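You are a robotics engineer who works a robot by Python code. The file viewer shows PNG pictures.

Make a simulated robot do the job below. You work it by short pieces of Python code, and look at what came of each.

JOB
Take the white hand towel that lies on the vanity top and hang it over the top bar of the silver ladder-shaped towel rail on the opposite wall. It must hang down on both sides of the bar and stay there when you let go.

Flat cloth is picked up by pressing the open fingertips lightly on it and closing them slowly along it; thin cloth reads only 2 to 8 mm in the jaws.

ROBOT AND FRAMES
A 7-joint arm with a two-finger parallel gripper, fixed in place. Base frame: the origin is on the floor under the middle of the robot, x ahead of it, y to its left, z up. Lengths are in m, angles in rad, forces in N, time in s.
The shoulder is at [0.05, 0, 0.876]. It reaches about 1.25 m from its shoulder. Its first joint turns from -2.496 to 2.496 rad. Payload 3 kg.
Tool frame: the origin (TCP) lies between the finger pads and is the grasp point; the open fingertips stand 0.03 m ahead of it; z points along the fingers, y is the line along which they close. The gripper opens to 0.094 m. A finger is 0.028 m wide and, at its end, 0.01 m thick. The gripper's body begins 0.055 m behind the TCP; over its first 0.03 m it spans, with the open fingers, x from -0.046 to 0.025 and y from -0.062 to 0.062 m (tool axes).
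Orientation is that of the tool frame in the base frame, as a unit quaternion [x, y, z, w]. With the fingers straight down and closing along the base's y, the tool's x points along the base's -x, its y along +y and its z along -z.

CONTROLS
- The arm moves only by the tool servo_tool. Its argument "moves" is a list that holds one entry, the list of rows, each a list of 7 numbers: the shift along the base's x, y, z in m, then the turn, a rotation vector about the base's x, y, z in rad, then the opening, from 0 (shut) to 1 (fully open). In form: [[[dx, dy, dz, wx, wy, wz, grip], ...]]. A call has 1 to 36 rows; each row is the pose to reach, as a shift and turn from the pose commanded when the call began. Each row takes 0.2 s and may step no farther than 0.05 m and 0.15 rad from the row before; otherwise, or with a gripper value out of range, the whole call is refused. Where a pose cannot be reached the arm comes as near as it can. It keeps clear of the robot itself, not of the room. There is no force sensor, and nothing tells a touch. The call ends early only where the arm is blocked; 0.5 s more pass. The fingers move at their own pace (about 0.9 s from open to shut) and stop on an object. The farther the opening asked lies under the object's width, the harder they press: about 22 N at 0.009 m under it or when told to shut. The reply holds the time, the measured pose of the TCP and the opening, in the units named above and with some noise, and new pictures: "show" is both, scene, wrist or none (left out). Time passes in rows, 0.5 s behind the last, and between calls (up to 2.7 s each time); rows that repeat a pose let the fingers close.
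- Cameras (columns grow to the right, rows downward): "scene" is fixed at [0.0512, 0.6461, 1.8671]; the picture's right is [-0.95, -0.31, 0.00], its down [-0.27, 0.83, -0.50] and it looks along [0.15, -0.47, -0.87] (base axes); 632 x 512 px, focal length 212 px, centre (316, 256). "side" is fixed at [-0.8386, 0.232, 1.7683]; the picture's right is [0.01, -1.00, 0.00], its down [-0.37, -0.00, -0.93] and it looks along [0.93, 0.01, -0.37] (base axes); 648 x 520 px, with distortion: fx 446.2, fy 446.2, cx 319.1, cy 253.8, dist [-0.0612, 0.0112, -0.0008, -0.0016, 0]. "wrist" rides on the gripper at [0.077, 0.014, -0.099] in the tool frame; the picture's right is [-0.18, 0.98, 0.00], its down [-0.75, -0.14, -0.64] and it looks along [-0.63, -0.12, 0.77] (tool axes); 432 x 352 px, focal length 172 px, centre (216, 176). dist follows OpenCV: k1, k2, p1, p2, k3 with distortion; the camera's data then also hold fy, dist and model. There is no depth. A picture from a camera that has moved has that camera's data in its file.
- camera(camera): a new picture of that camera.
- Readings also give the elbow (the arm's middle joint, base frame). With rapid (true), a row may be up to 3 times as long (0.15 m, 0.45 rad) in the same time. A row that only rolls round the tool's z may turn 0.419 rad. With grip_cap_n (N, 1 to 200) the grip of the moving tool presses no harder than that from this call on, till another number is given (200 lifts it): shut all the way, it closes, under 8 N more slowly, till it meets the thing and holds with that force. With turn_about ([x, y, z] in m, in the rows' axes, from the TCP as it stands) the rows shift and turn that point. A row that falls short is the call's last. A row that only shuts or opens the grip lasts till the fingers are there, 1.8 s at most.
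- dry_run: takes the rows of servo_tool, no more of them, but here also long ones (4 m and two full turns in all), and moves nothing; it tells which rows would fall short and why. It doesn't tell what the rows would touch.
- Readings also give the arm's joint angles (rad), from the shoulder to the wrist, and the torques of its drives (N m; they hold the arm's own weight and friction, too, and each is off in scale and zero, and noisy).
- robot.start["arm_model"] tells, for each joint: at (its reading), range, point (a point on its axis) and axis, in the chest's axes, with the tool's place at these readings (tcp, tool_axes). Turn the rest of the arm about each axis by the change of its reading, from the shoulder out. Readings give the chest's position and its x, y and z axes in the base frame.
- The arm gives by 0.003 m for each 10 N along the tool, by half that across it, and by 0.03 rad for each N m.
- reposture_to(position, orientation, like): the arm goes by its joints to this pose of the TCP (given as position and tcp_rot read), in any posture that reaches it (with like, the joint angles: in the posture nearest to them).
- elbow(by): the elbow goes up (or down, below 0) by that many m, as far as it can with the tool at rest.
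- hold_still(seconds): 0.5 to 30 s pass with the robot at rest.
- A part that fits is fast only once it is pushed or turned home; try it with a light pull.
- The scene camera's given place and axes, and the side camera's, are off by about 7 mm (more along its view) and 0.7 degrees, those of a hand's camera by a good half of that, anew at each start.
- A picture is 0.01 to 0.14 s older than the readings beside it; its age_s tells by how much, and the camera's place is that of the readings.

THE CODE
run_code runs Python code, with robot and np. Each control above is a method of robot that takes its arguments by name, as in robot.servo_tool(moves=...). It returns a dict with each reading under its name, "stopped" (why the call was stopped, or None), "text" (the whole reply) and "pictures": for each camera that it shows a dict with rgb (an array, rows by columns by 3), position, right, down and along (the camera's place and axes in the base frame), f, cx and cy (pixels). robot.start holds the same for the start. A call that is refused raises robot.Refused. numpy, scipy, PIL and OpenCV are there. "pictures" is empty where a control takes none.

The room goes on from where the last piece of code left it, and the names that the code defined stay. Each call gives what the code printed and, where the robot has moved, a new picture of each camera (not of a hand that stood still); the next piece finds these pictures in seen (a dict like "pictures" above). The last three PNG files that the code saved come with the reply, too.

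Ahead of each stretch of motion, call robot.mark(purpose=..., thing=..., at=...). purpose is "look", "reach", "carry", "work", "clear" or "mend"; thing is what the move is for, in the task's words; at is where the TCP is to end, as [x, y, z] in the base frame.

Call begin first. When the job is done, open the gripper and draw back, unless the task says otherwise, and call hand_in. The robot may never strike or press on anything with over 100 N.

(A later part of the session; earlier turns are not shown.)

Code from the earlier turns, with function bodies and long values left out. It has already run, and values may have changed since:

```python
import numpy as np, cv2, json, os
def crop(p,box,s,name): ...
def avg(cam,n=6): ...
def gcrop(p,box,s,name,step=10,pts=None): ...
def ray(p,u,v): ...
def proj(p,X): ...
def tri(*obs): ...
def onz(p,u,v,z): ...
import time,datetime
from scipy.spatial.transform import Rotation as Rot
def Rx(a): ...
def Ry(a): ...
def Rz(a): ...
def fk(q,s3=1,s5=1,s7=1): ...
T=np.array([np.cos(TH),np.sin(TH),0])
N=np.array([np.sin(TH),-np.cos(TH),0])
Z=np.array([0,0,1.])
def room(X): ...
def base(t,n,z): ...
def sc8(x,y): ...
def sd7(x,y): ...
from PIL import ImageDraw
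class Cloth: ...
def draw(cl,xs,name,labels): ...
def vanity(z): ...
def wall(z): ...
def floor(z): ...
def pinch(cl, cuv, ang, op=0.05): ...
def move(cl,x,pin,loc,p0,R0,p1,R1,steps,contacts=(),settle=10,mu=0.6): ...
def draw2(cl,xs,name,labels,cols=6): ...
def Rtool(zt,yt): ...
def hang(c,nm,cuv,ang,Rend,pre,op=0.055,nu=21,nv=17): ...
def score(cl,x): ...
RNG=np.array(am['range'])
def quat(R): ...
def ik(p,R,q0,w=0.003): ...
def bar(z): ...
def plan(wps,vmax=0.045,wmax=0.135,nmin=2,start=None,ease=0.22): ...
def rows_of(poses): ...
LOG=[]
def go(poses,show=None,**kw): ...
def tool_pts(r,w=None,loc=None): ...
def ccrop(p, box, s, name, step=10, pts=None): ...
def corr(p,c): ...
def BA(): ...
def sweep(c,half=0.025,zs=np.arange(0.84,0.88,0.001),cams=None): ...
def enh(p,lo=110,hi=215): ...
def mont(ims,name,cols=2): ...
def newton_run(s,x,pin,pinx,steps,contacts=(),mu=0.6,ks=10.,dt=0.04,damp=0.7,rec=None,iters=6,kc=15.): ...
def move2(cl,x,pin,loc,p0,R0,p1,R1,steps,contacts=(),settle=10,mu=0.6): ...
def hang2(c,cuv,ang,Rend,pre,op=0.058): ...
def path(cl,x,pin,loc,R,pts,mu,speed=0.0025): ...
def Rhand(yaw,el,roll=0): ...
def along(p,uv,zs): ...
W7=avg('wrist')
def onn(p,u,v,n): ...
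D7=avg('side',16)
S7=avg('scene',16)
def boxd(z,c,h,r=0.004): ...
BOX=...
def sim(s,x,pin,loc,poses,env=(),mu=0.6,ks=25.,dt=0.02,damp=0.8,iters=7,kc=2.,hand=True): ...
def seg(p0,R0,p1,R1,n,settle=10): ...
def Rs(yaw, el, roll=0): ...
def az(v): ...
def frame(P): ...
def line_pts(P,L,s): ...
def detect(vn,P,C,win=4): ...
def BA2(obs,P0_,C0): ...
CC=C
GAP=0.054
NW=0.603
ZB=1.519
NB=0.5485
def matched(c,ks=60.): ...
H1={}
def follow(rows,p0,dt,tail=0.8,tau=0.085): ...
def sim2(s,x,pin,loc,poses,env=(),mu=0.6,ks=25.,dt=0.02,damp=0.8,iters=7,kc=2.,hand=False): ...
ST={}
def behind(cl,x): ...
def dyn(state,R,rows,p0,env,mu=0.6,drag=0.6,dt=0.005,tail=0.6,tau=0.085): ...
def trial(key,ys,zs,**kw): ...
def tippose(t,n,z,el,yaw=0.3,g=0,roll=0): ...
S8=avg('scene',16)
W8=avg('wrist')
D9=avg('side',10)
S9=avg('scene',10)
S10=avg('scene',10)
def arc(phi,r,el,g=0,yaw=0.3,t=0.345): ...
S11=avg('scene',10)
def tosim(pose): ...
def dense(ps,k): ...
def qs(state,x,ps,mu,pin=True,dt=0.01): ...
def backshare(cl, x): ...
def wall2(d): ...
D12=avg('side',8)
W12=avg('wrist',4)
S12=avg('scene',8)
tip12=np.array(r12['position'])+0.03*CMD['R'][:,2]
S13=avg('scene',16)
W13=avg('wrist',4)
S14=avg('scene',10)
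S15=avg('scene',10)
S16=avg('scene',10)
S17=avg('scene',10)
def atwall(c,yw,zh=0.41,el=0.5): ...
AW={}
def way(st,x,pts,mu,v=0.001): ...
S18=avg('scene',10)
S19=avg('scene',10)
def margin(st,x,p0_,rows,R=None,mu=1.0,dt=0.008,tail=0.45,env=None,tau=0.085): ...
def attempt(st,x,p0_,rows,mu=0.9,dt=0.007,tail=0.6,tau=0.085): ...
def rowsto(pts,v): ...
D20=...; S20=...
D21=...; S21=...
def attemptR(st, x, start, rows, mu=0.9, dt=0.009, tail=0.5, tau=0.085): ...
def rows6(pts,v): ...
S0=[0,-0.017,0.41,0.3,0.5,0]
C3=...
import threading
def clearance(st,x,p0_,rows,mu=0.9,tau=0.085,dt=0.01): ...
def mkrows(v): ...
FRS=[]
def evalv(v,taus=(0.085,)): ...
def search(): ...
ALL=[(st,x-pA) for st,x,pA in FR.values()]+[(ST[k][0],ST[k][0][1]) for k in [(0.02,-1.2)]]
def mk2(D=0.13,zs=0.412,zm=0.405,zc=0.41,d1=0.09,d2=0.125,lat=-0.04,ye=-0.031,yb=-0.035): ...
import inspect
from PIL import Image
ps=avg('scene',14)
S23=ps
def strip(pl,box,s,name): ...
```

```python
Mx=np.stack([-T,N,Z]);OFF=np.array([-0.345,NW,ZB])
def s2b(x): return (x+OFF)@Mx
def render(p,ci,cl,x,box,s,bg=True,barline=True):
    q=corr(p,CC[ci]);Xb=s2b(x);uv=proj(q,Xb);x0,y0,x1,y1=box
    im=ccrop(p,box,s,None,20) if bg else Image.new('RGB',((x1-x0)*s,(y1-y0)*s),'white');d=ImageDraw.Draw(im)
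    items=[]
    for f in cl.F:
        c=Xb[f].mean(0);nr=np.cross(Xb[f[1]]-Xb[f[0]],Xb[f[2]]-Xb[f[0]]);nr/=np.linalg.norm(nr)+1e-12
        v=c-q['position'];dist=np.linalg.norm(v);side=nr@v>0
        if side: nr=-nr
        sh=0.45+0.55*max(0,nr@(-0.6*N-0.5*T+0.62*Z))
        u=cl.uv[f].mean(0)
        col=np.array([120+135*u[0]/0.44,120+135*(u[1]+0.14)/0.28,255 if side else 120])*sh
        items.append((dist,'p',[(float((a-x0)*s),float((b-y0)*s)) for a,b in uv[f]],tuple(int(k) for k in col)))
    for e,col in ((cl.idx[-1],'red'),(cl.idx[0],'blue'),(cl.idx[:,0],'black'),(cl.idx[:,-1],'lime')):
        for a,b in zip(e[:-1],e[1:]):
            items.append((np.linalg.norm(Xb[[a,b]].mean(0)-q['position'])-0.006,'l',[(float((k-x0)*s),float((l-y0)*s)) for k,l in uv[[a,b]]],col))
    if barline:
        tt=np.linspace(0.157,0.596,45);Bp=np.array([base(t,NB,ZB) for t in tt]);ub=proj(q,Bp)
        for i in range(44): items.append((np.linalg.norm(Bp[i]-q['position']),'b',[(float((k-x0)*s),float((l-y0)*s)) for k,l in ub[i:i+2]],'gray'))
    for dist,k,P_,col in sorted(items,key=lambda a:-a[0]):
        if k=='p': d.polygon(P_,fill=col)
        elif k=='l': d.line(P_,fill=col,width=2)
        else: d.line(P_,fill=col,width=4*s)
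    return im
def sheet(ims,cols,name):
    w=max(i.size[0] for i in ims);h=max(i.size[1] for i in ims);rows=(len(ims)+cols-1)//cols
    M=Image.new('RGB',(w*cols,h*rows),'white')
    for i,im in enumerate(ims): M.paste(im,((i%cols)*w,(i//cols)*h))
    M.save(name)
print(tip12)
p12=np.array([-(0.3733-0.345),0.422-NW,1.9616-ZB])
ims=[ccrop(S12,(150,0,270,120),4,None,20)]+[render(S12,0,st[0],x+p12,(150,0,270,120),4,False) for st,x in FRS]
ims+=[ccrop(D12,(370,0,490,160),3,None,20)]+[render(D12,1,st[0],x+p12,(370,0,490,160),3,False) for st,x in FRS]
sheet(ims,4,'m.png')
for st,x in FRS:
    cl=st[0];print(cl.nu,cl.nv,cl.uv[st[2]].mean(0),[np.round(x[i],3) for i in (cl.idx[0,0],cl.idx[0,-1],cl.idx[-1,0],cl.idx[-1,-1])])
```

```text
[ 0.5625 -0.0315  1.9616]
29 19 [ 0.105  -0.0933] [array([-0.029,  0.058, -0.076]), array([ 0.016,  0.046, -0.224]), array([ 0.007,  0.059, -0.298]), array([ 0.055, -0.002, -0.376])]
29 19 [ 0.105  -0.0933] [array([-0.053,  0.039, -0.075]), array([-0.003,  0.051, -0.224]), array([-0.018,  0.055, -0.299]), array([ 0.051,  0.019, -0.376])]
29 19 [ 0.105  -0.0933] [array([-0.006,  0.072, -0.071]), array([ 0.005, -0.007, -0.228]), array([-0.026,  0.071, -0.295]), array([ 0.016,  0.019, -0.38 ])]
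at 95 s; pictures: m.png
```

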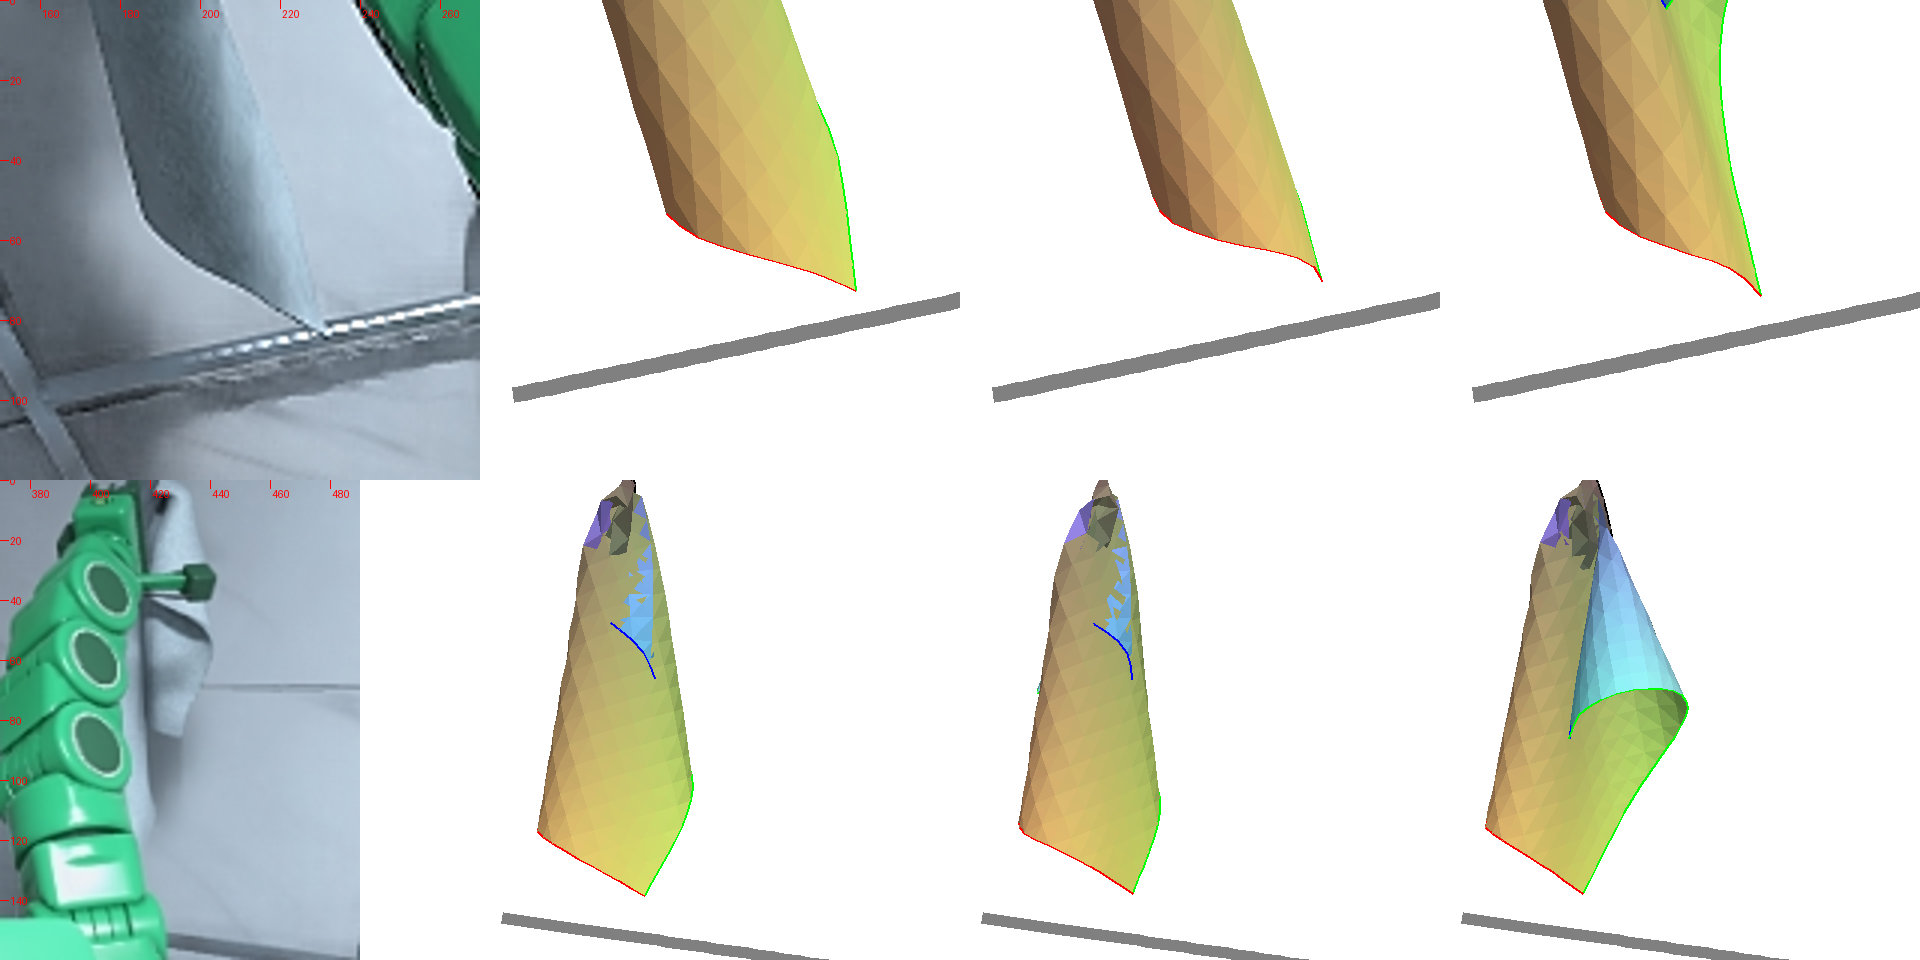

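```python
np.set_printoptions(precision=3,suppress=True,linewidth=200)
for k,v in C3.items(): print(k,np.round(np.array(v)[[0,len(v)//2,-1]],3).tolist(),len(v))
print(S0)
for k,v in ALL.items() if isinstance(ALL,dict) else enumerate(ALL): print(k,type(v))
```

```text
long drag [[-0.03, -0.019, 0.37, 0.3, 0.5, 0.0], [-0.118, -0.019, 0.336, 0.3, 0.5, 0.0], [-0.2, -0.019, 0.26, 0.3, 0.5, 0.0]] 7
long drag + yaw [[-0.03, -0.019, 0.37, 0.2, 0.5, 0.0], [-0.118, -0.019, 0.336, -0.125, 0.5, 0.0], [-0.2, -0.019, 0.26, -0.2, 0.5, 0.0]] 7
long drag + roll+ [[-0.03, -0.019, 0.37, 0.3, 0.5, 0.2], [-0.118, -0.019, 0.336, 0.3, 0.5, 0.625], [-0.2, -0.019, 0.26, 0.3, 0.5, 0.7]] 8
long drag + roll- [[-0.03, -0.019, 0.37, 0.3, 0.5, -0.2], [-0.118, -0.019, 0.336, 0.3, 0.5, -0.625], [-0.2, -0.019, 0.26, 0.3, 0.5, -0.7]] 8
flat ramp [[-0.02, -0.019, 0.375, 0.3, 0.5, 0.0], [-0.155, -0.019, 0.308, 0.3, 0.5, 0.0], [-0.21, -0.019, 0.26, 0.3, 0.5, 0.0]] 6
[0, -0.017, 0.41, 0.3, 0.5, 0]
0 <class 'tuple'>
1 <class 'tuple'>
2 <class 'tuple'>
3 <class 'tuple'>
4 <class 'tuple'>
at 95 s; pictures: none, as the robot has not moved
```

```python
def runp(st,x,start,rows,mu=0.9,dt=0.012,drag=1.5,tail=0.4,env=None,iters=3,kc=25.,tau=0.085):
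    cl=st[0];A=np.array(rows,float);s0=np.array(start,float)
    ts,Pth=follow(A[:,:3],s0[:3].copy(),dt,tail,tau);_,An=follow(A[:,3:],s0[3:].copy(),dt,tail,tau)
    x,h=sim2(cl,x,st[2],st[3],((p,Rs(*a)) for p,a in zip(Pth,An)),env=env or [wall,bar],mu=mu,ks=100.,dt=dt,damp=1-drag*dt,iters=iters,kc=kc)
    return x,np.array(h)
def edge_state(cl,h):
    e=h[:,cl.idx[-1]];out=''
    for j in range(e.shape[1]):
        z=e[-1,j,2];y=e[-1,j,1]+GAP
        if z>0.025: out+='^' if y>0 else "'"
        elif z>-0.004: out+='o'
        else:
            k=np.where(e[:,j,2]>0.0)[0]
            yy=e[min(k[-1]+1,len(e)-1),j,1]+GAP if len(k) else y
            out+='B' if yy>0 else 'F'
    return out
print(GAP)
t0=time.time();AT=[]
for st,x in FRS:
    pA=np.array([0,-0.16,0.42])
    x1,h=runp(st,x+pA,[*pA,0.3,0.5,0],rows6([[*pA,0.3,0.5,0],[0,-0.022,0.42,0.3,0.5,0]],0.03),tail=0.8,drag=3)
    AT.append((st,x1));e=x1[st[0].idx[-1]]
    print(time.time()-t0);print(e[::2].T)
```

```text
0.054
1.7895901203155518
[[ 0.005 -0.026 -0.056 -0.078 -0.077 -0.055 -0.027 -0.001  0.025  0.052]
 [-0.002 -0.002 -0.01  -0.031 -0.061 -0.08  -0.08  -0.071 -0.062 -0.055]
 [ 0.118  0.117  0.117  0.115  0.11   0.101  0.088  0.074  0.06   0.046]]
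3.541956663131714
[[-0.017 -0.044 -0.066 -0.07  -0.052 -0.023  0.005  0.033  0.058  0.076]
 [-0.002 -0.017 -0.039 -0.069 -0.093 -0.099 -0.097 -0.089 -0.077 -0.057]
 [ 0.119  0.119  0.119  0.117  0.111  0.102  0.091  0.079  0.066  0.05 ]]
5.481058597564697
[[-0.04  -0.066 -0.088 -0.098 -0.089 -0.063 -0.041 -0.03  -0.021 -0.006]
 [-0.002 -0.019 -0.041 -0.07  -0.099 -0.111 -0.1   -0.077 -0.054 -0.033]
 [ 0.12   0.122  0.124  0.124  0.121  0.11   0.094  0.075  0.057  0.039]]
at 95 s; pictures: none, as the robot has not moved
```

```python
SH=[(st,x,np.array([0,-0.022,0.42])) for st,x in AT]+[(v[0],v[1],v[2]) for k,v in AW.items()]
for st,x,p in SH:
    e=x[st[0].idx[-1]];print(st[0].nu,p,'lobe',e[:,1].min().round(3),'tip',e[-1])
def test(name,mk,shapes,mu=1.0,**kw):
    res=[]
    for st,x,p in shapes:
        rows=mk(p);x1,h=runp(st,x,[*p,0.3,0.5,0],rows,mu=mu,**kw);res.append((edge_state(st[0],h),x1))
    print(name,[r[0] for r in res],flush=True);return res
t0=time.time()
Y=-0.02
def P6(x,z,yaw=0.3,el=0.5,roll=0,y=Y): return [x,y,z,yaw,el,roll]
sub=[SH[i] for i in (0,3,4,5,6)]
rA=test('straight',lambda p:rows6([[*p,0.3,0.5,0],P6(0,0.24)],0.025),sub)
rB=test('right',lambda p:rows6([[*p,0.3,0.5,0],P6(0.02,0.365),P6(0.20,0.29),P6(0.21,0.24)],0.035),sub)
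print(time.time()-t0)
```

```text
29 [ 0.    -0.022  0.42 ] lobe -0.082 tip [ 0.052 -0.055  0.046]
29 [ 0.    -0.022  0.42 ] lobe -0.099 tip [ 0.076 -0.057  0.05 ]
29 [ 0.    -0.022  0.42 ] lobe -0.111 tip [-0.006 -0.033  0.039]
29 [ 0.    -0.017  0.41 ] lobe -0.07 tip [ 0.049 -0.049  0.035]
29 [ 0.    -0.017  0.41 ] lobe -0.087 tip [ 0.06  -0.056  0.038]
29 [ 0.    -0.017  0.41 ] lobe -0.098 tip [-0.006 -0.036  0.03 ]
29 [ 0.    -0.017  0.41 ] lobe -0.065 tip [ 0.02  -0.028  0.03 ]
straight ['BBBBBBBBBBBBBBBBBBB', 'BBBBBooooFFFFFFFFFF', 'ooFFFFFFFFFFFFFFFFF', "^''''ooFFFFFFFFFFFF", 'BBBBBBoooFFFFFFoooo']
right ['BBBBoooFFFFFFFFFFFF', 'BBBoooFFFFFFFFFoooB', 'BBBBoooFFFFFFFFFFFF', 'ooooFFFFFFFFFFFFFFF', 'BBBBBBBBBooooooBBBB']
25.70555281639099
at 95 s; pictures: none, as the robot has not moved
```

```python
print(list(H1.keys()),BOX)
def topview(cl,x,S=1100,w=300,h=260,label=''):
    im=Image.new('RGB',(w,h),'white');d=ImageDraw.Draw(im)
    f=lambda P:[(float(w/2+a*S),float(30-b*S)) for a,b in P[:,:2]]
    d.line([(0,30),(w,30)],fill='black');d.line([(0,30+GAP*S),(w,30+GAP*S)],fill='gray',width=3)
    for e,col in ((cl.idx[0],'blue'),(cl.idx[:,0],'black'),(cl.idx[:,-1],'green'),(cl.idx[-1],'red')): d.line(f(x[e]),fill=col,width=2)
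    for i,nm in ((cl.idx[0,0],'A'),(cl.idx[0,-1],'B'),(cl.idx[-1,-1],'C'),(cl.idx[-1,0],'D')): d.text(f(x[[i]])[0],nm,fill='black')
    d.text((3,3),label,fill='black');return im
t0=time.time();ROLLS={};ims=[]
for c in (0.02,0.025):
    cl,x,pin,loc=H1[c];pA=np.array([0,-0.16,0.42])
    for sg in (1,-1):
        xx=x+pA;prev_=0
        for ro in (0,0.785,1.57,2.355,3.14):
            xx=sim(cl,xx,pin,loc,seg(pA,Rs(0.3,0.62,sg*prev_),pA,Rs(0.3,0.62,sg*ro),20,25),env=[],mu=0.5,ks=100.,iters=5);prev_=ro
            ROLLS[(c,round(sg*ro,2))]=xx;ims.append(topview(cl,xx+[0,0.08,0],label=f'c {c} roll {sg*ro:.2f} tip {0.42-xx[:,2].min():.3f}'))
print(time.time()-t0);sheet(ims,5,'m.png')
```

```text
[0.02, 0.025, 0.03, 0.035] [(array([ 0.   ,  0.   , -0.125]), array([0.024, 0.05 , 0.04 ])), (array([ 0.077,  0.014, -0.132]), array([0.013, 0.013, 0.013])), (array([ 0.  ,  0.  , -0.06]), array([0.013, 0.016, 0.03 ])), (array([ 0.  ,  0.  , -0.22]), array([0.04, 0.04, 0.06]))]
16.456850290298462
at 95 s; pictures: m.png
```

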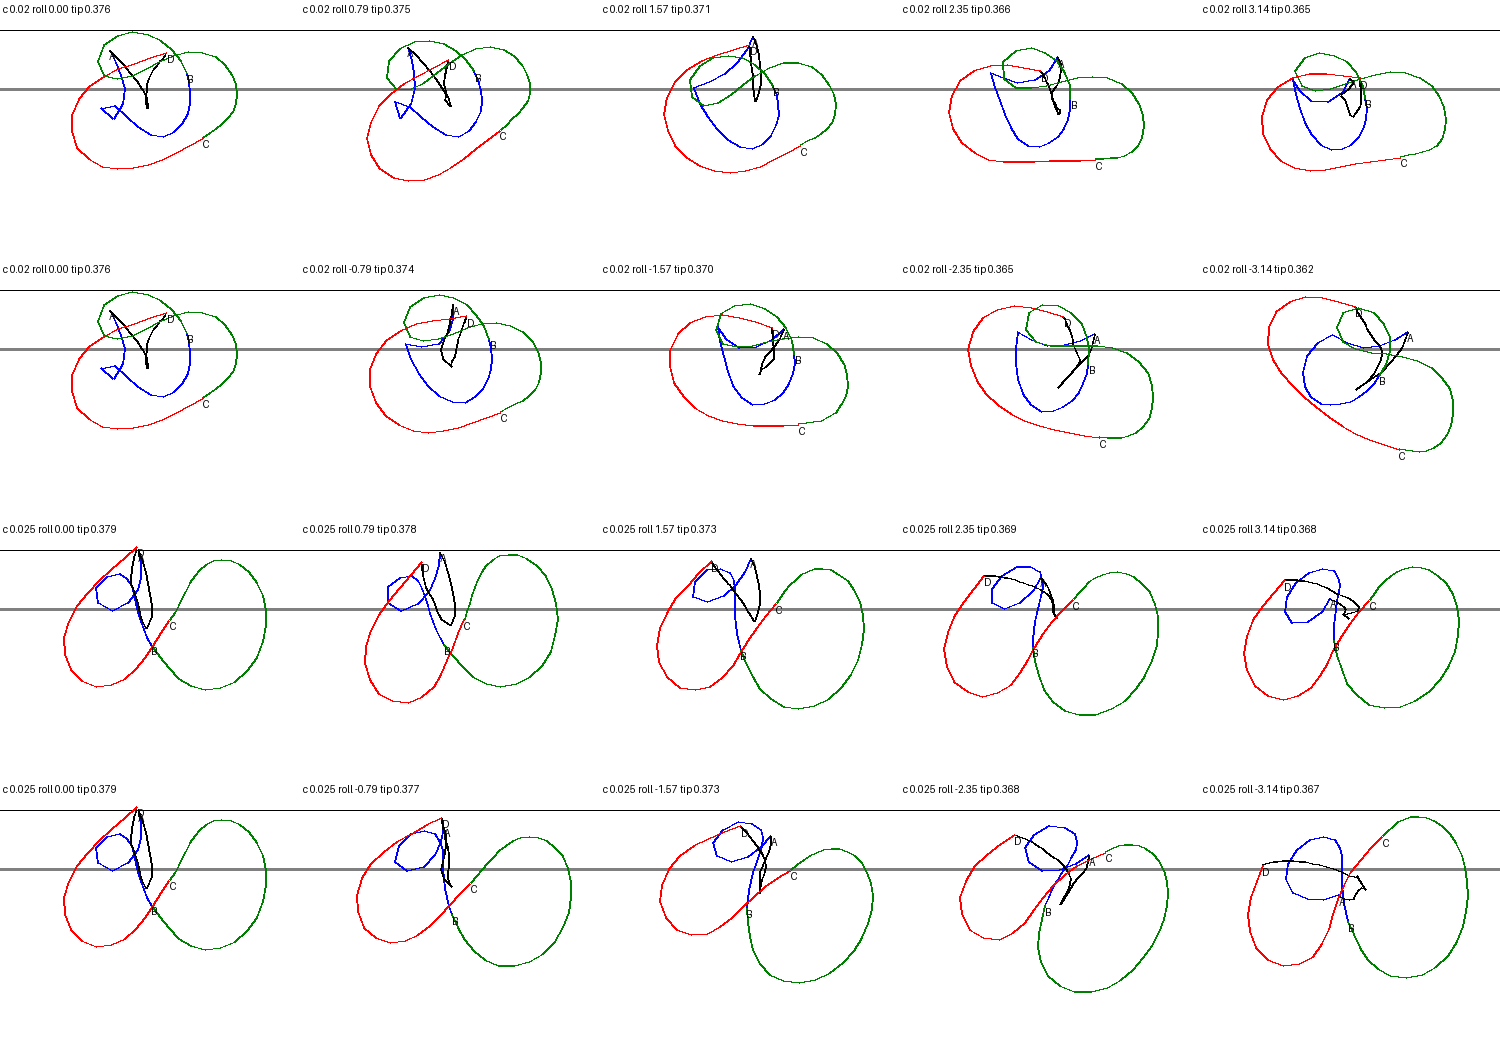

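```python
S22=Image.open('a_scene.png') if False else None
ims=[ccrop(S7,(140,0,290,110),5,None,20),ccrop(S12,(140,0,290,110),5,None,20),ccrop(D7,(370,0,490,150),4,None,20),ccrop(D12,(370,0,490,150),4,None,20)]
sheet(ims,2,'m.png')
sheet([Image.fromarray(w['rgb']).resize((648,528)) for w in (W7,W12,W8,W13)],2,'m2.png')
sheet([ccrop(s_,(150,0,290,130),4,None,20) for s_ in (S19,S20,S21)]+[ccrop(d_,(370,0,510,180),3,None,20) for d_ in (D9,D20,D21)],3,'m3.png')
```

```text
at 95 s; pictures: m.png, m2.png, m3.png
```

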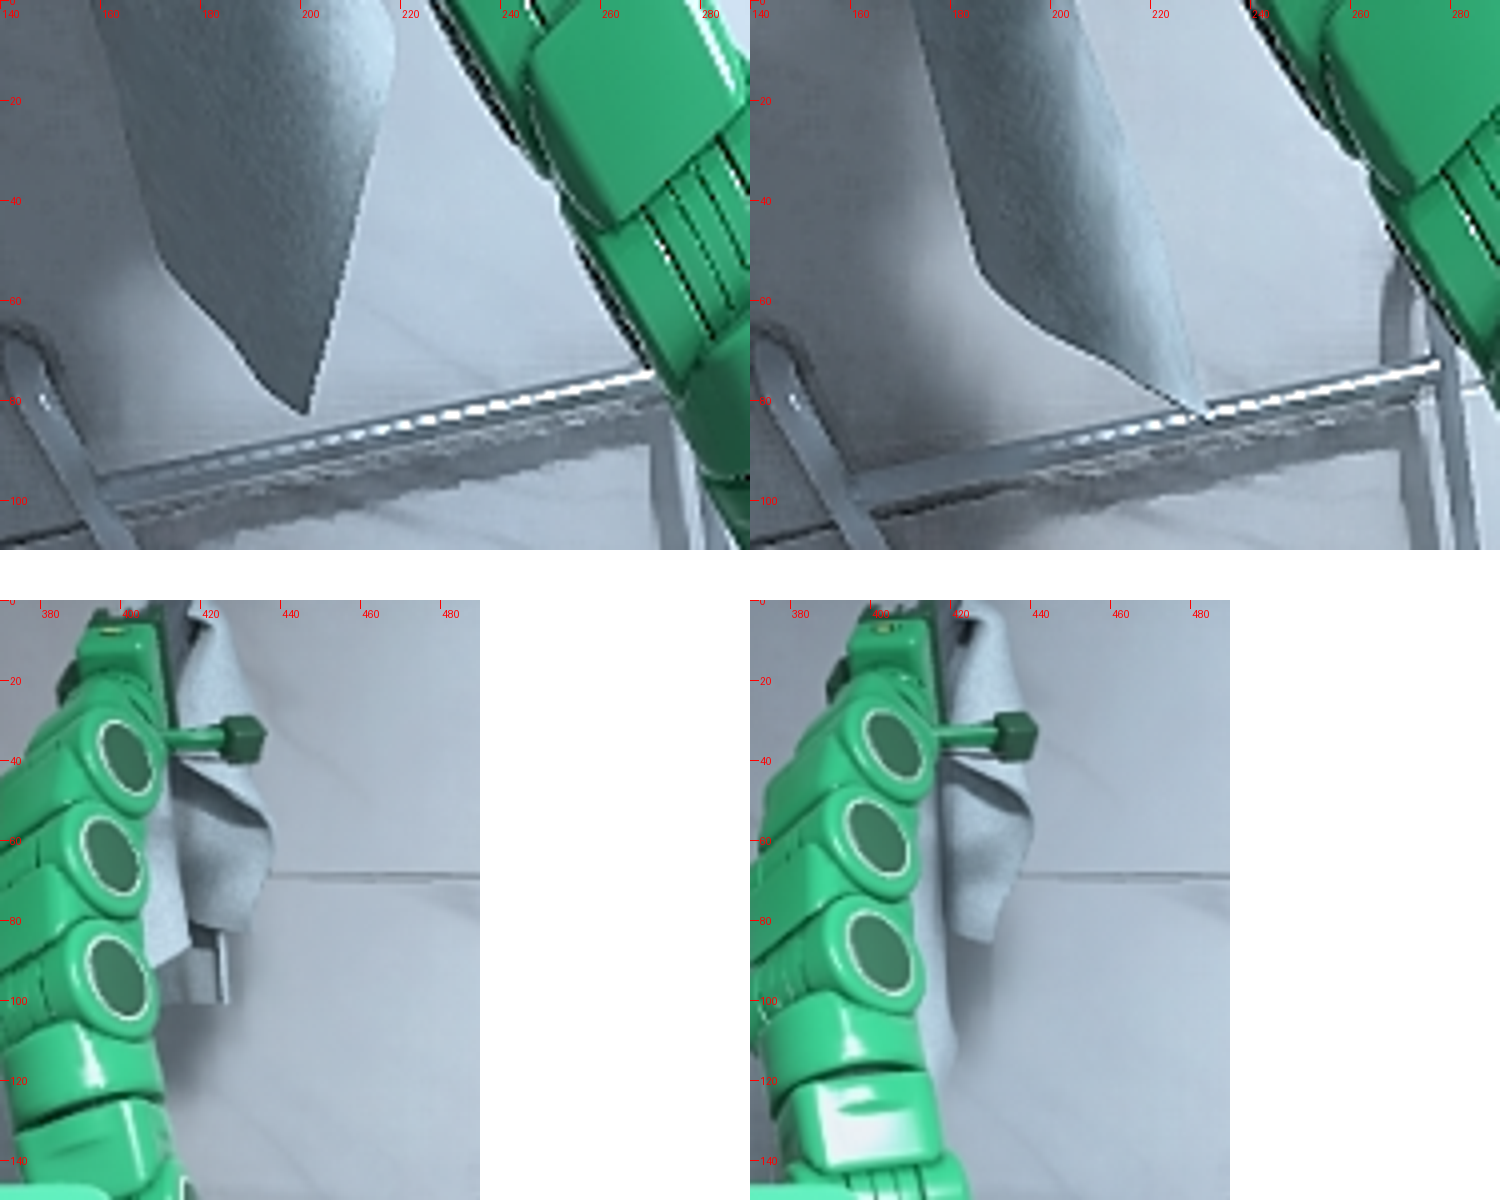

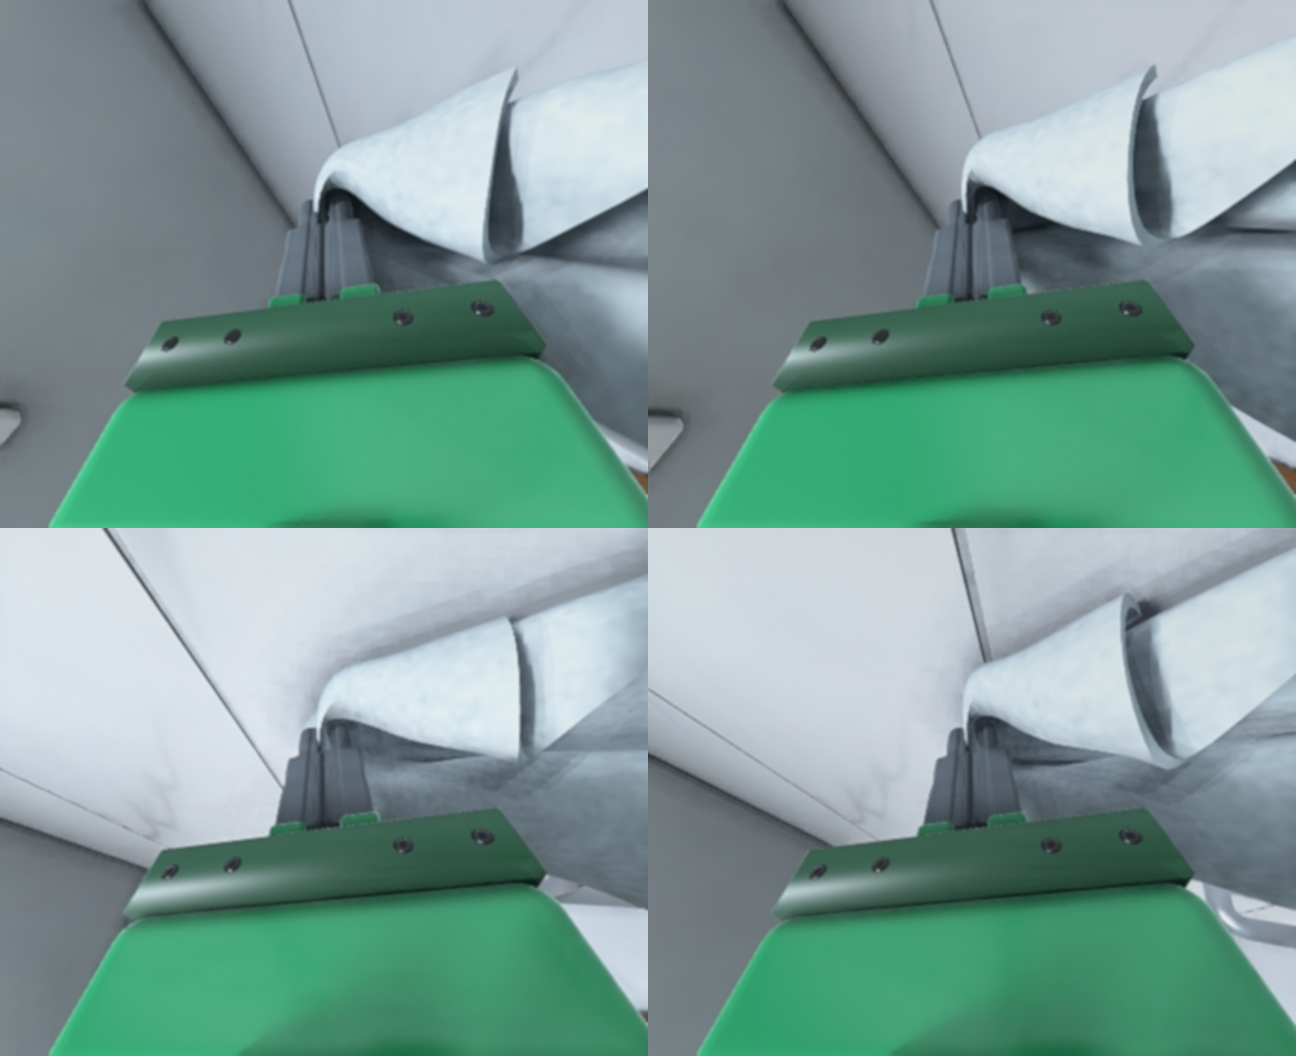

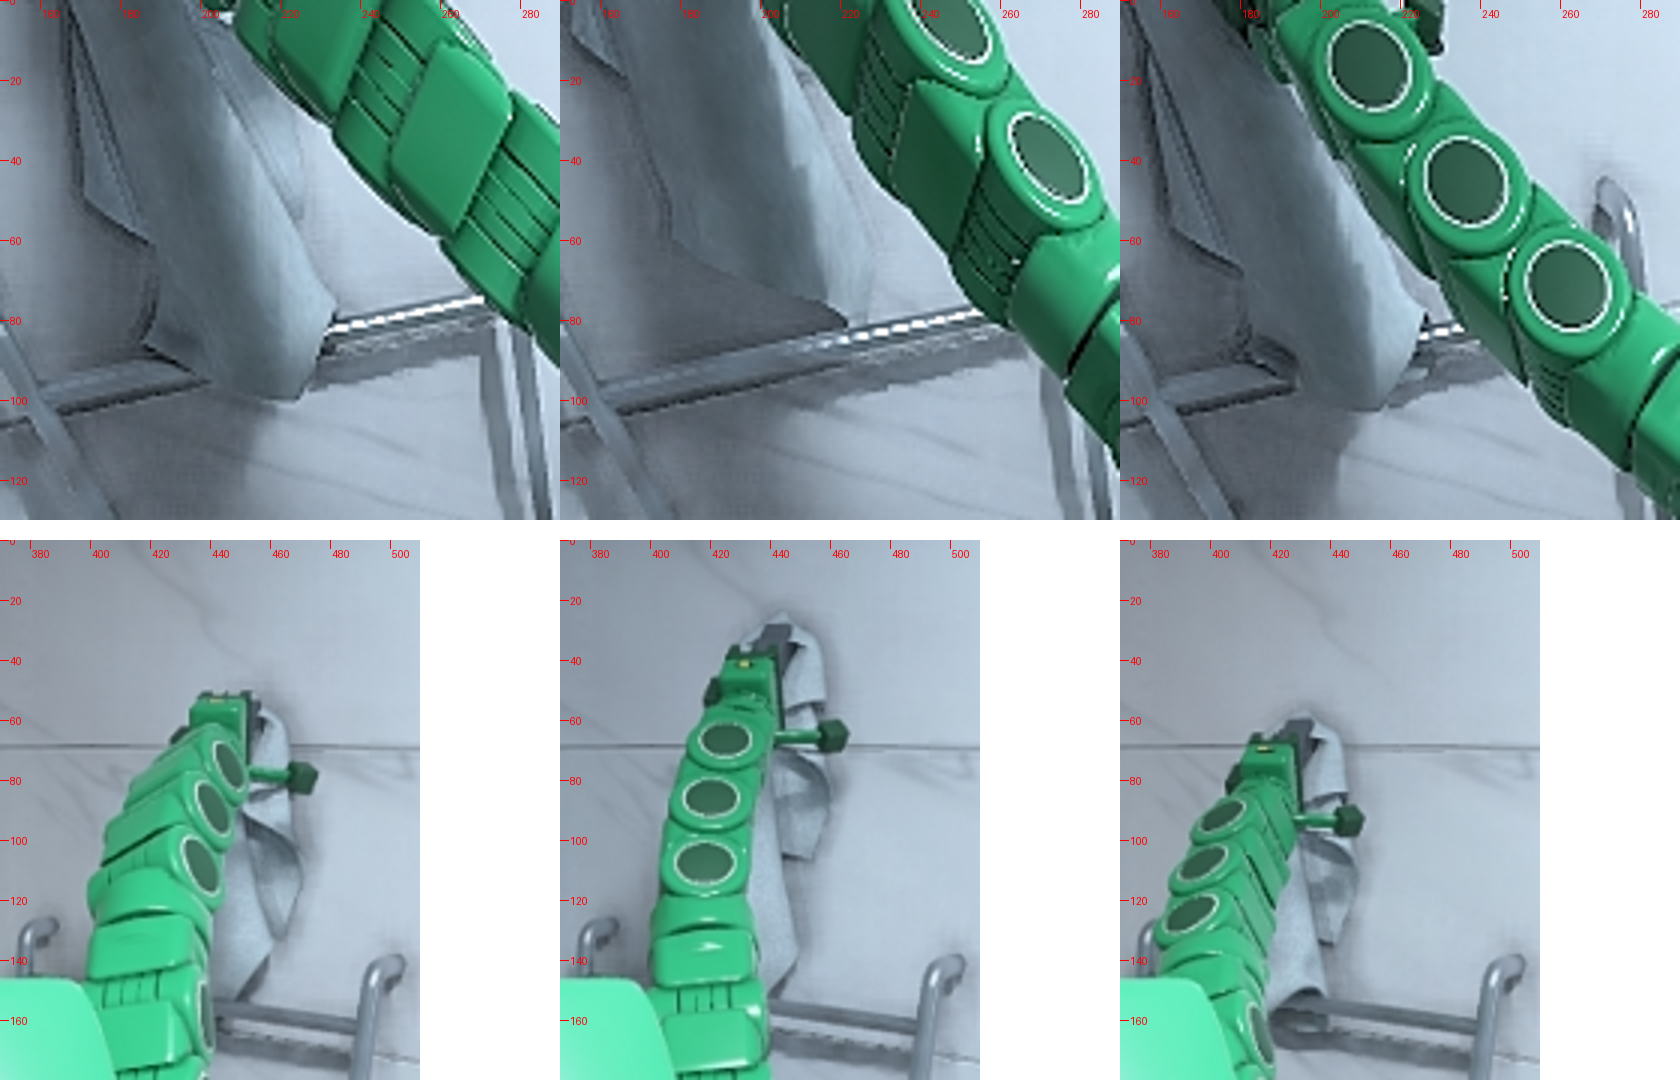

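```python
print(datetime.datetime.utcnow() if hasattr(datetime,'datetime') else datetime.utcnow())
def tiphold(cl,ymin,k=2):
    ids=cl.idx[-k:,-k:].ravel()
    def f(z):
        d=np.ones(len(z));d[ids]=z[ids,1]-ymin;return d,np.tile([0,1.,0],(len(z),1))
    return f
t0=time.time();TR=[]
for st,x,p in SH:
    cl=st[0];s0=[*p,0.3,0.5,0];y0=x[cl.idx[-1,-1],1]
    for ym in np.linspace(min(y0,-0.036),-0.034,4):
        x,h=runp(st,x,s0,[s0],env=[wall,tiphold(cl,ym)],tail=0.0,drag=5)
    dep=p[2]-x[cl.idx[-1,-1],2];zt=dep-0.012
    x,h=runp(st,x,s0,rows6([s0,P6(0,zt)],0.03),env=[wall,bar,tiphold(cl,-0.034)],tail=0.3,drag=4)
    x,h=runp(st,x,P6(0,zt),[P6(0,zt)],tail=0.4,drag=4)
    TR.append((st,x,np.array([0,Y,zt])));print(round(zt,3),edge_state(cl,h),x[cl.idx[-1],1].min().round(3),x[cl.idx[-1,-1]])
print(time.time()-t0)
sheet([topview(st[0],x) for st,x,p in TR],4,'m.png')
```

```text
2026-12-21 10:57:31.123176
0.361 ^^^^^^^^^''''ooooBB -0.068 [ 0.049 -0.034 -0.012]
0.354 ^^^^^'''''''ooooooB -0.099 [ 0.07  -0.027 -0.008]
0.369 ^^^^^^''''''''ooooB -0.103 [-0.018 -0.025 -0.012]
0.363 ^^^^^^^^^''''ooooBB -0.068 [ 0.045 -0.033 -0.012]
0.358 ^^^^^^^''''''ooooBB -0.083 [ 0.059 -0.03  -0.011]
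0.369 ^^^^^^^^''''''ooooB -0.092 [-0.01  -0.026 -0.012]
0.368 ^^^^^^^^^^^'''ooooB -0.066 [ 0.008 -0.029 -0.012]
16.80784010887146
at 95 s; pictures: m.png
```

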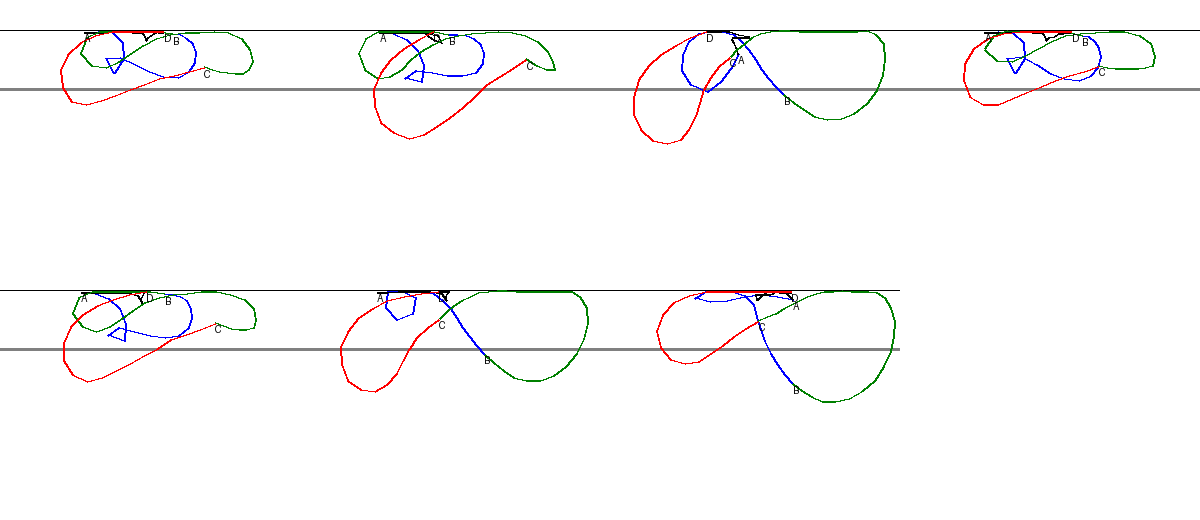

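```python
sub=[TR[i] for i in (0,1,4,5,6)]
def job(name,mk,shapes=None,mu=1.2,**kw):
    out=[];
    for st,x,p in (shapes or sub):
        x1,h=runp(st,x,[*p,0.3,0.5,0],mk(p),mu=mu,**kw);out.append((edge_state(st[0],h),x1))
    RESQ[name]=out;return out
RESQ={}
def V(yaw,dx,dx2=0):
    return lambda p:rows6([[*p,0.3,0.5,0],P6(dx,p[2]+0.003,yaw)],0.03)+[np.array(P6(dx,p[2]+0.003,yaw))]*2+rows6([P6(dx,p[2],yaw),P6(dx+dx2,0.26,yaw)],0.025)
JOBS=[('straight',V(0.3,0.001)),('yaw-0.4',V(-0.4,0.001)),('yaw-0.4 right',V(-0.4,0.05)),('yaw-0.8',V(-0.8,0.001)),('yaw+0.9',V(0.9,0.001)),('right',V(0.3,0.08)),('left',V(0.3,-0.08))]
def bg(jobs):
    for n_,m_ in jobs: job(n_,m_)
th=threading.Thread(target=bg,args=(JOBS,));th.start();th.join(100)
for k,v in RESQ.items(): print(k.ljust(16),[a for a,b in v])
```

```text
straight         ["BBBBBBoooFFFFoooo''", 'oooooooFFFFFFoooo^^', 'ooooooooFFFFFooo^^^', 'BBBBooooFFFFFFooo^^', 'BBBBBBBoooFFFoooooo']
yaw-0.4          ['BBBoooooooFoooooooo', 'BBBBBBBooooooooooBB', 'BBBBBBoooFoooooBBBB', 'BBBBBooooFFFFFooo^^', 'BBBBooooooFFFooooo^']
yaw-0.4 right    ["ooooooooFFFFFFooo''", 'ooo^ooFFFFFFFFoooBB', 'oooooooFFFFFFFooooo', 'oooooooooooooooooBB', 'BBBBBoooooFFFooBBBF']
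yaw-0.8          ['BBBBoooooooooBBBBBF', 'oooooooooFFFooooooo', 'BBBBBBBBBBBBBBBBBBB', 'BBBBBBooooFFFoooooB', 'ooooooooooooooooBBB']
yaw+0.9          ['oooooooFFFFFFoooo^^', 'ooooFFFFFFFFFooooBB', 'ooooooFFFFFFFFooooo', 'oooooFFFFFFFooooBFF', "BBBBBooooFFFFooo'^^"]
right            ['BBBBBBooooFFFFFoooo', 'BBBBooooooooooBBBBB', 'BBooooooFFFFFooooBB', 'ooooooFFFFFFooooBoB', 'BBBBBBooooFFFFFoooo']
left             ['BBBBoBoooFooooooooo', 'ooooooFFFFooooooooo', 'BBBoooooFFFFooooooo', 'BBBBBBBBBBBBBBBBBBB', 'BBBBBBBBBBBBBBBBBBB']
at 95 s; pictures: none, as the robot has not moved
```

```python
BOX0=list(BOX)
BOX=[(np.array([0,0,-0.105]),np.array([0.025,0.058,0.02])),(np.array([0.077,0.014,-0.132]),np.array([0.013]*3)),(np.array([0,0,-0.055]),np.array([0.013,0.016,0.025])),(np.array([0,0,-0.2]),np.array([0.035,0.04,0.08]))]
t0=time.time();ims=[];PR={}
for i in (3,4,5,6):
    st,x,p=SH[i];cl=st[0];prev=(p,Rs(0.3,0.5));xx=x
    for el,y in ((0.5,-0.02),(0.75,-0.02),(0.9,-0.02),(1.0,-0.022)):
        q=np.array([0,y,0.41]);R_=Rs(0.15,el)
        xx=sim(cl,xx,st[2],st[3],seg(prev[0],prev[1],q,R_,20,20),env=[wall],mu=0.5,ks=200.,iters=5,kc=10.);prev=(q,R_)
        gap=-(q+R_@[0,0.058,-0.085])[1];PR[(i,el)]=xx
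        ims.append(topview(cl,xx,h=170,label=f'{i} el {el} gap {gap:.3f} lobe {xx[cl.idx[-1],1].min():.3f}'))
print(time.time()-t0);sheet(ims,4,'m.png')
```

```text
12.347289562225342
at 95 s; pictures: m.png
```

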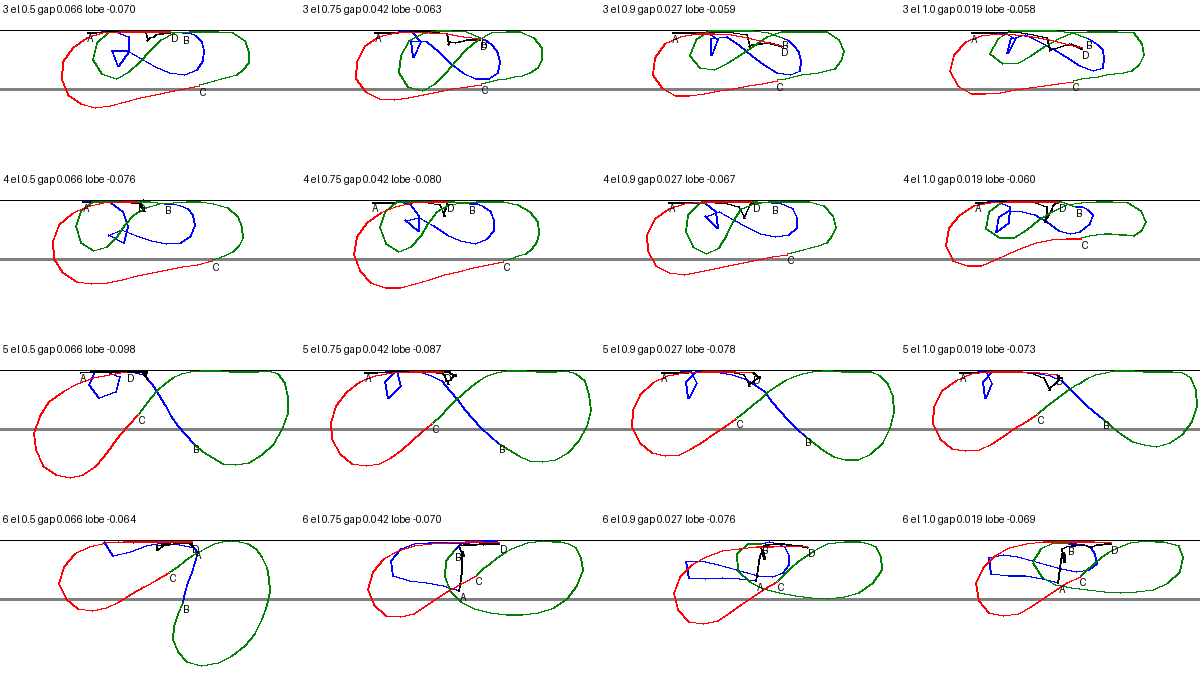

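```python
RESQ={}
def ARC(xe,ze,zend,v=0.035,yaw=0.3,pw_=2.0):
    def f(p):
        u=np.linspace(0,1,9);pts=[P6(xe*k,p[2]-0.015*min(1,k*4)-(p[2]-0.015-ze)*k**pw_,0.3+(yaw-0.3)*k) for k in u]
        return rows6(pts+[P6(xe,zend,yaw)],v)
    return f
JOBS=[('arc .26/.22',ARC(0.26,0.22,0.15)),('arc .26/.15',ARC(0.26,0.15,0.14)),('ramp .26/.18',ARC(0.26,0.18,0.14,pw_=1.0))]
th=threading.Thread(target=bg,args=(JOBS,));th.start();th.join(110)
for k,v in RESQ.items(): print(k.ljust(16),[(a,backshare(s_[0][0],b)) for (a,b),s_ in zip(v,sub)])
def view3(cl,x,label='',cx=0.1):
    S=600;im=Image.new('RGB',(400,420),'white');d=ImageDraw.Draw(im)
    for (a,ox,dep,sg) in ((0,150-cx*S,1,-1),(1,385,0,1)):
        items=[]
        for f in cl.F:
            nr=np.cross(x[f[1]]-x[f[0]],x[f[2]]-x[f[0]]);nr/=np.linalg.norm(nr)+1e-12;c=x[f].mean(0);sh=0.5+0.5*abs(nr@[0.4,-0.75,0.52]);u=cl.uv[f].mean(0)
            col=np.array([120+135*u[0]/0.44,120+135*(u[1]+0.14)/0.28,120 if c[1]<-GAP else 255])*sh
            items.append((sg*c[dep],'p',[(float(ox+q[a]*S),float(220-q[2]*S)) for q in x[f]],tuple(int(k) for k in col)))
        for e,col in ((cl.idx[-1],'red'),(cl.idx[0],'blue'),(cl.idx[:,0],'black'),(cl.idx[:,-1],'green')):
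            for i,j in zip(e[:-1],e[1:]): items.append((sg*x[[i,j],dep].mean()+0.003,'l',[(float(ox+q[a]*S),float(220-q[2]*S)) for q in x[[i,j]]],col))
        if a==0: items.append((GAP,'b',[(0,220),(300,220)],'gray'))
        for _,k,P_,col in sorted(items,key=lambda t:t[0]):
            if k=='p': d.polygon(P_,fill=col)
            else: d.line(P_,fill=col,width=2 if k=='l' else 9)
    d.line([(385,0),(385,420)],fill='black');c_=385-GAP*S;d.ellipse([c_-5,215,c_+5,225],fill='black');d.text((3,3),label,fill='black');return im
sheet([view3(s_[0][0],b,k,0.15) for k,v in RESQ.items() for (a,b),s_ in zip(v,sub)],5,'m.png')
```

```text
arc .26/.22      [('ooooFFooFFFoooooBBB', 0.67), ('BBooooFFFFFFFoooooB', 0.8), ('BooooFFFFFFFFooooBB', 0.75), ('ooooFFFFFFFFFFooooB', 0.69), ('BBBBBBBBoooooooBBBB', 0.81)]
arc .26/.15      [('oooooooFFFFFFoooBBB', 0.64), ('BBooooooFFFFFoooooo', 0.75), ('BoooooooFFFFoooooBB', 0.71), ('ooooooFFFFFoooooBBB', 0.75), ('BBBBBBooooooooooBBB', 0.74)]
ramp .26/.18     [('BBooooFFFFFFFFFFFFF', 0.63), ('BBBBooooFFFFFFFFFFF', 0.64), ('BBoooFFFFFFFFFFFFFF', 0.55), ('BBoooooFFFFFFFooooB', 0.7), ('BBBBBBBBBBBoooooooo', 0.87)]
at 95 s; pictures: m.png
```

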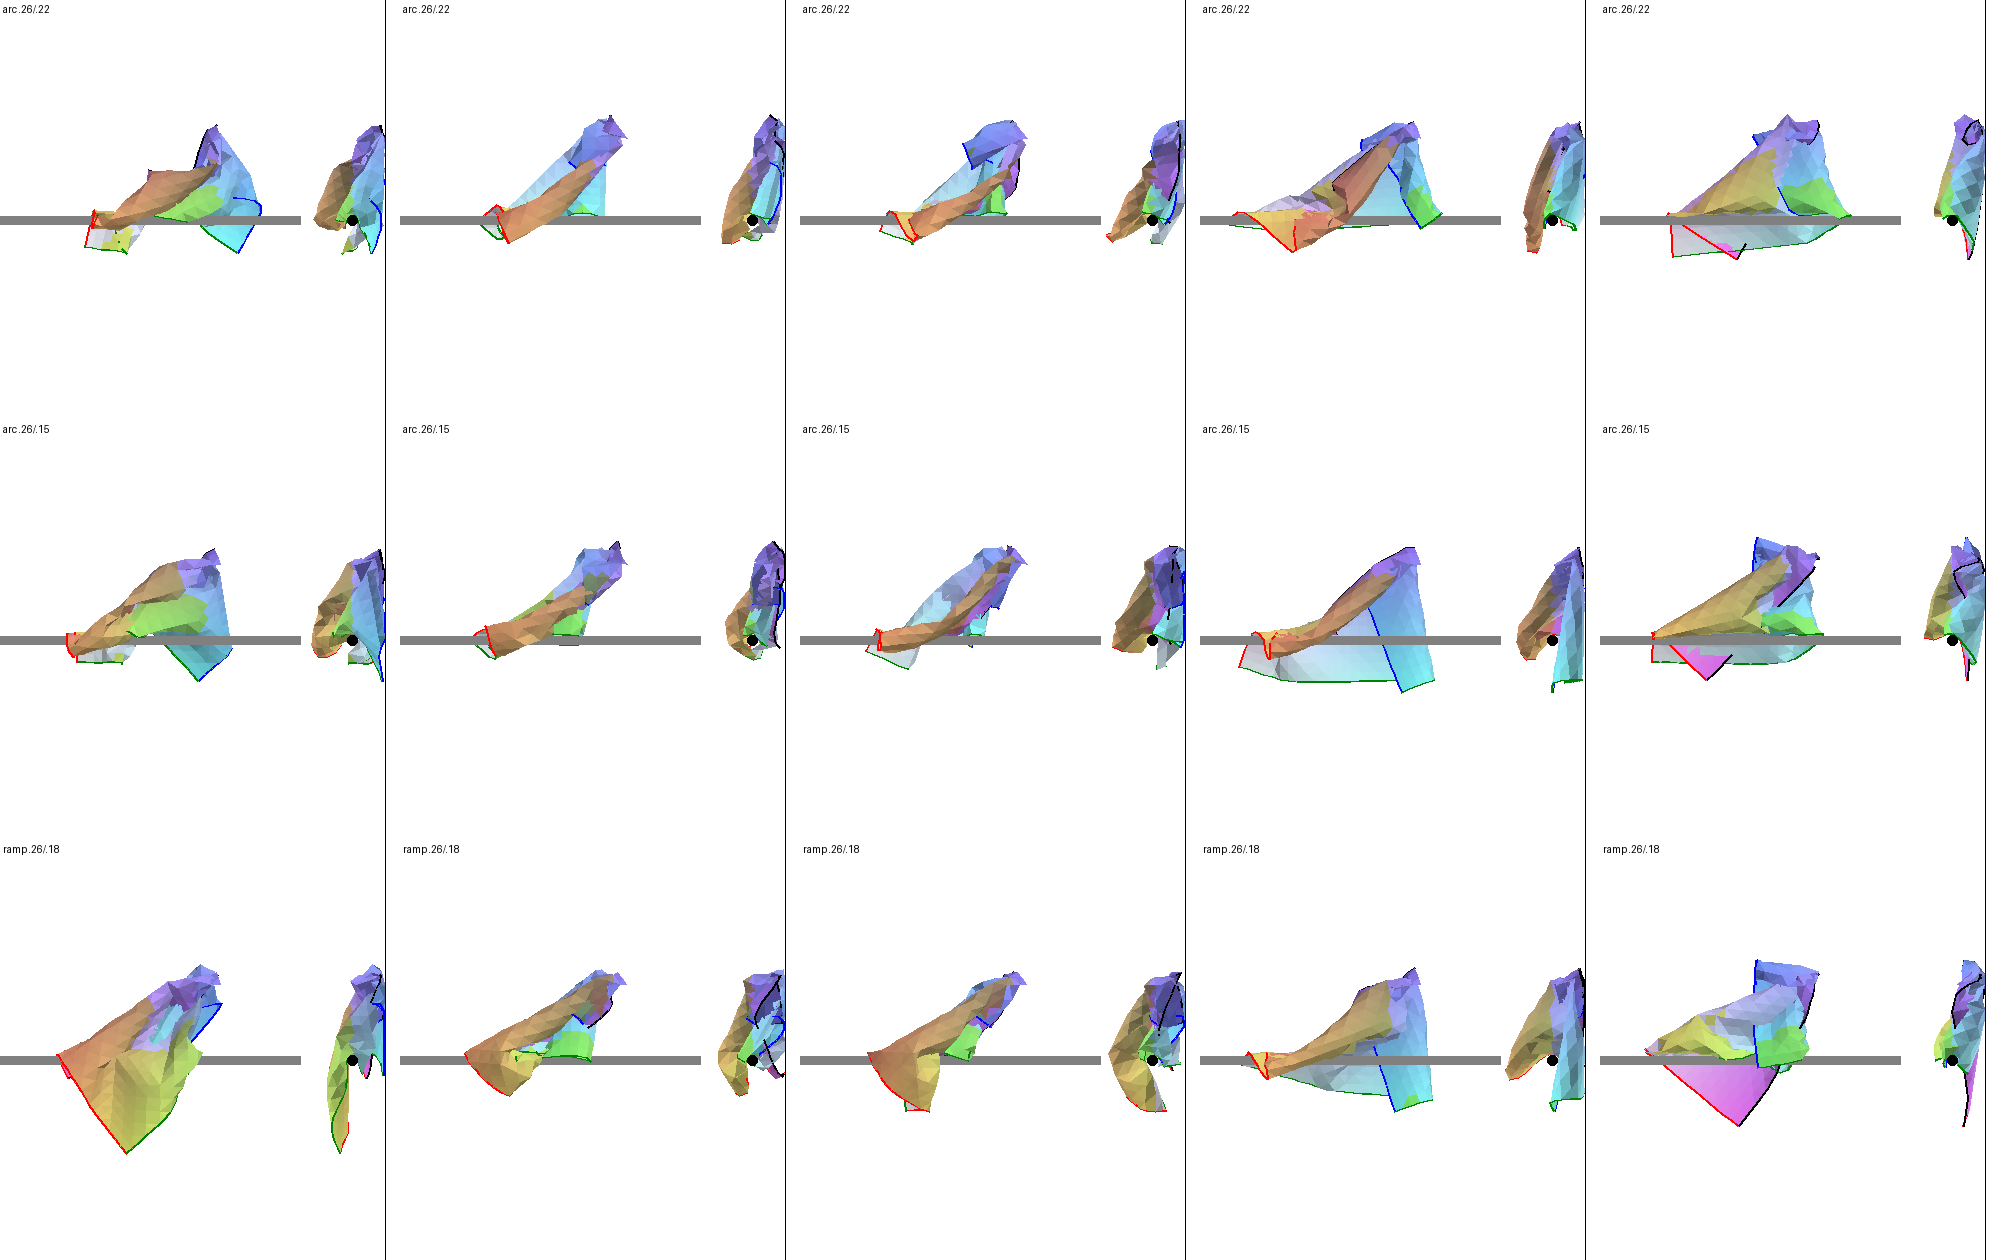

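```python
print(RNG)
am=robot.start['arm_model'];print(json.dumps(am)[:1500])
```

```text
[[-2.461  2.461]
 [-0.419  0.646]
 [-0.628  0.628]
 [-0.297  0.646]
 [-2.862  2.862]
 [-0.681  0.681]
 [-3.002  3.002]]
{"at": [-0.24016, 0.07802, 0.01588, 0.34488, -0.03089, 0.50929, 0.23422], "range": [[-2.46091, 2.46091], [-0.41888, 0.64577], [-0.62832, 0.62832], [-0.29671, 0.64577], [-2.86234, 2.86234], [-0.68068, 0.68068], [-3.00197, 3.00197]], "point": [[0.0499, 0.0, -0.0848], [0.0685, 0.0045, 0.1626], [0.1056, 0.0123, 0.3218], [0.3087, 0.0534, 0.5434], [0.3882, 0.0724, 0.5399], [0.5619, 0.1138, 0.4226], [0.5619, 0.1138, 0.3626]], "axis": [[0.0001, 0.0, -1.0], [-0.7138, 2.9139, 0.0001], [1.8897, 0.4629, -0.4634], [-0.9227, 3.8902, 0.1234], [0.9718, 0.2319, -0.0429], [-0.6962, 2.9181, -0.0001], [0.0002, 0.0, -1.0]], "slides": [false, false, false, false, false, false, false], "tcp": [0.562, 0.1138, 0.2276], "tool_axes": [[-1.0, 0.0, -0.0002], [0.0, 1.0, 0.0], [0.0002, 0.0, -1.0]]}
at 95 s; pictures: none, as the robot has not moved
```

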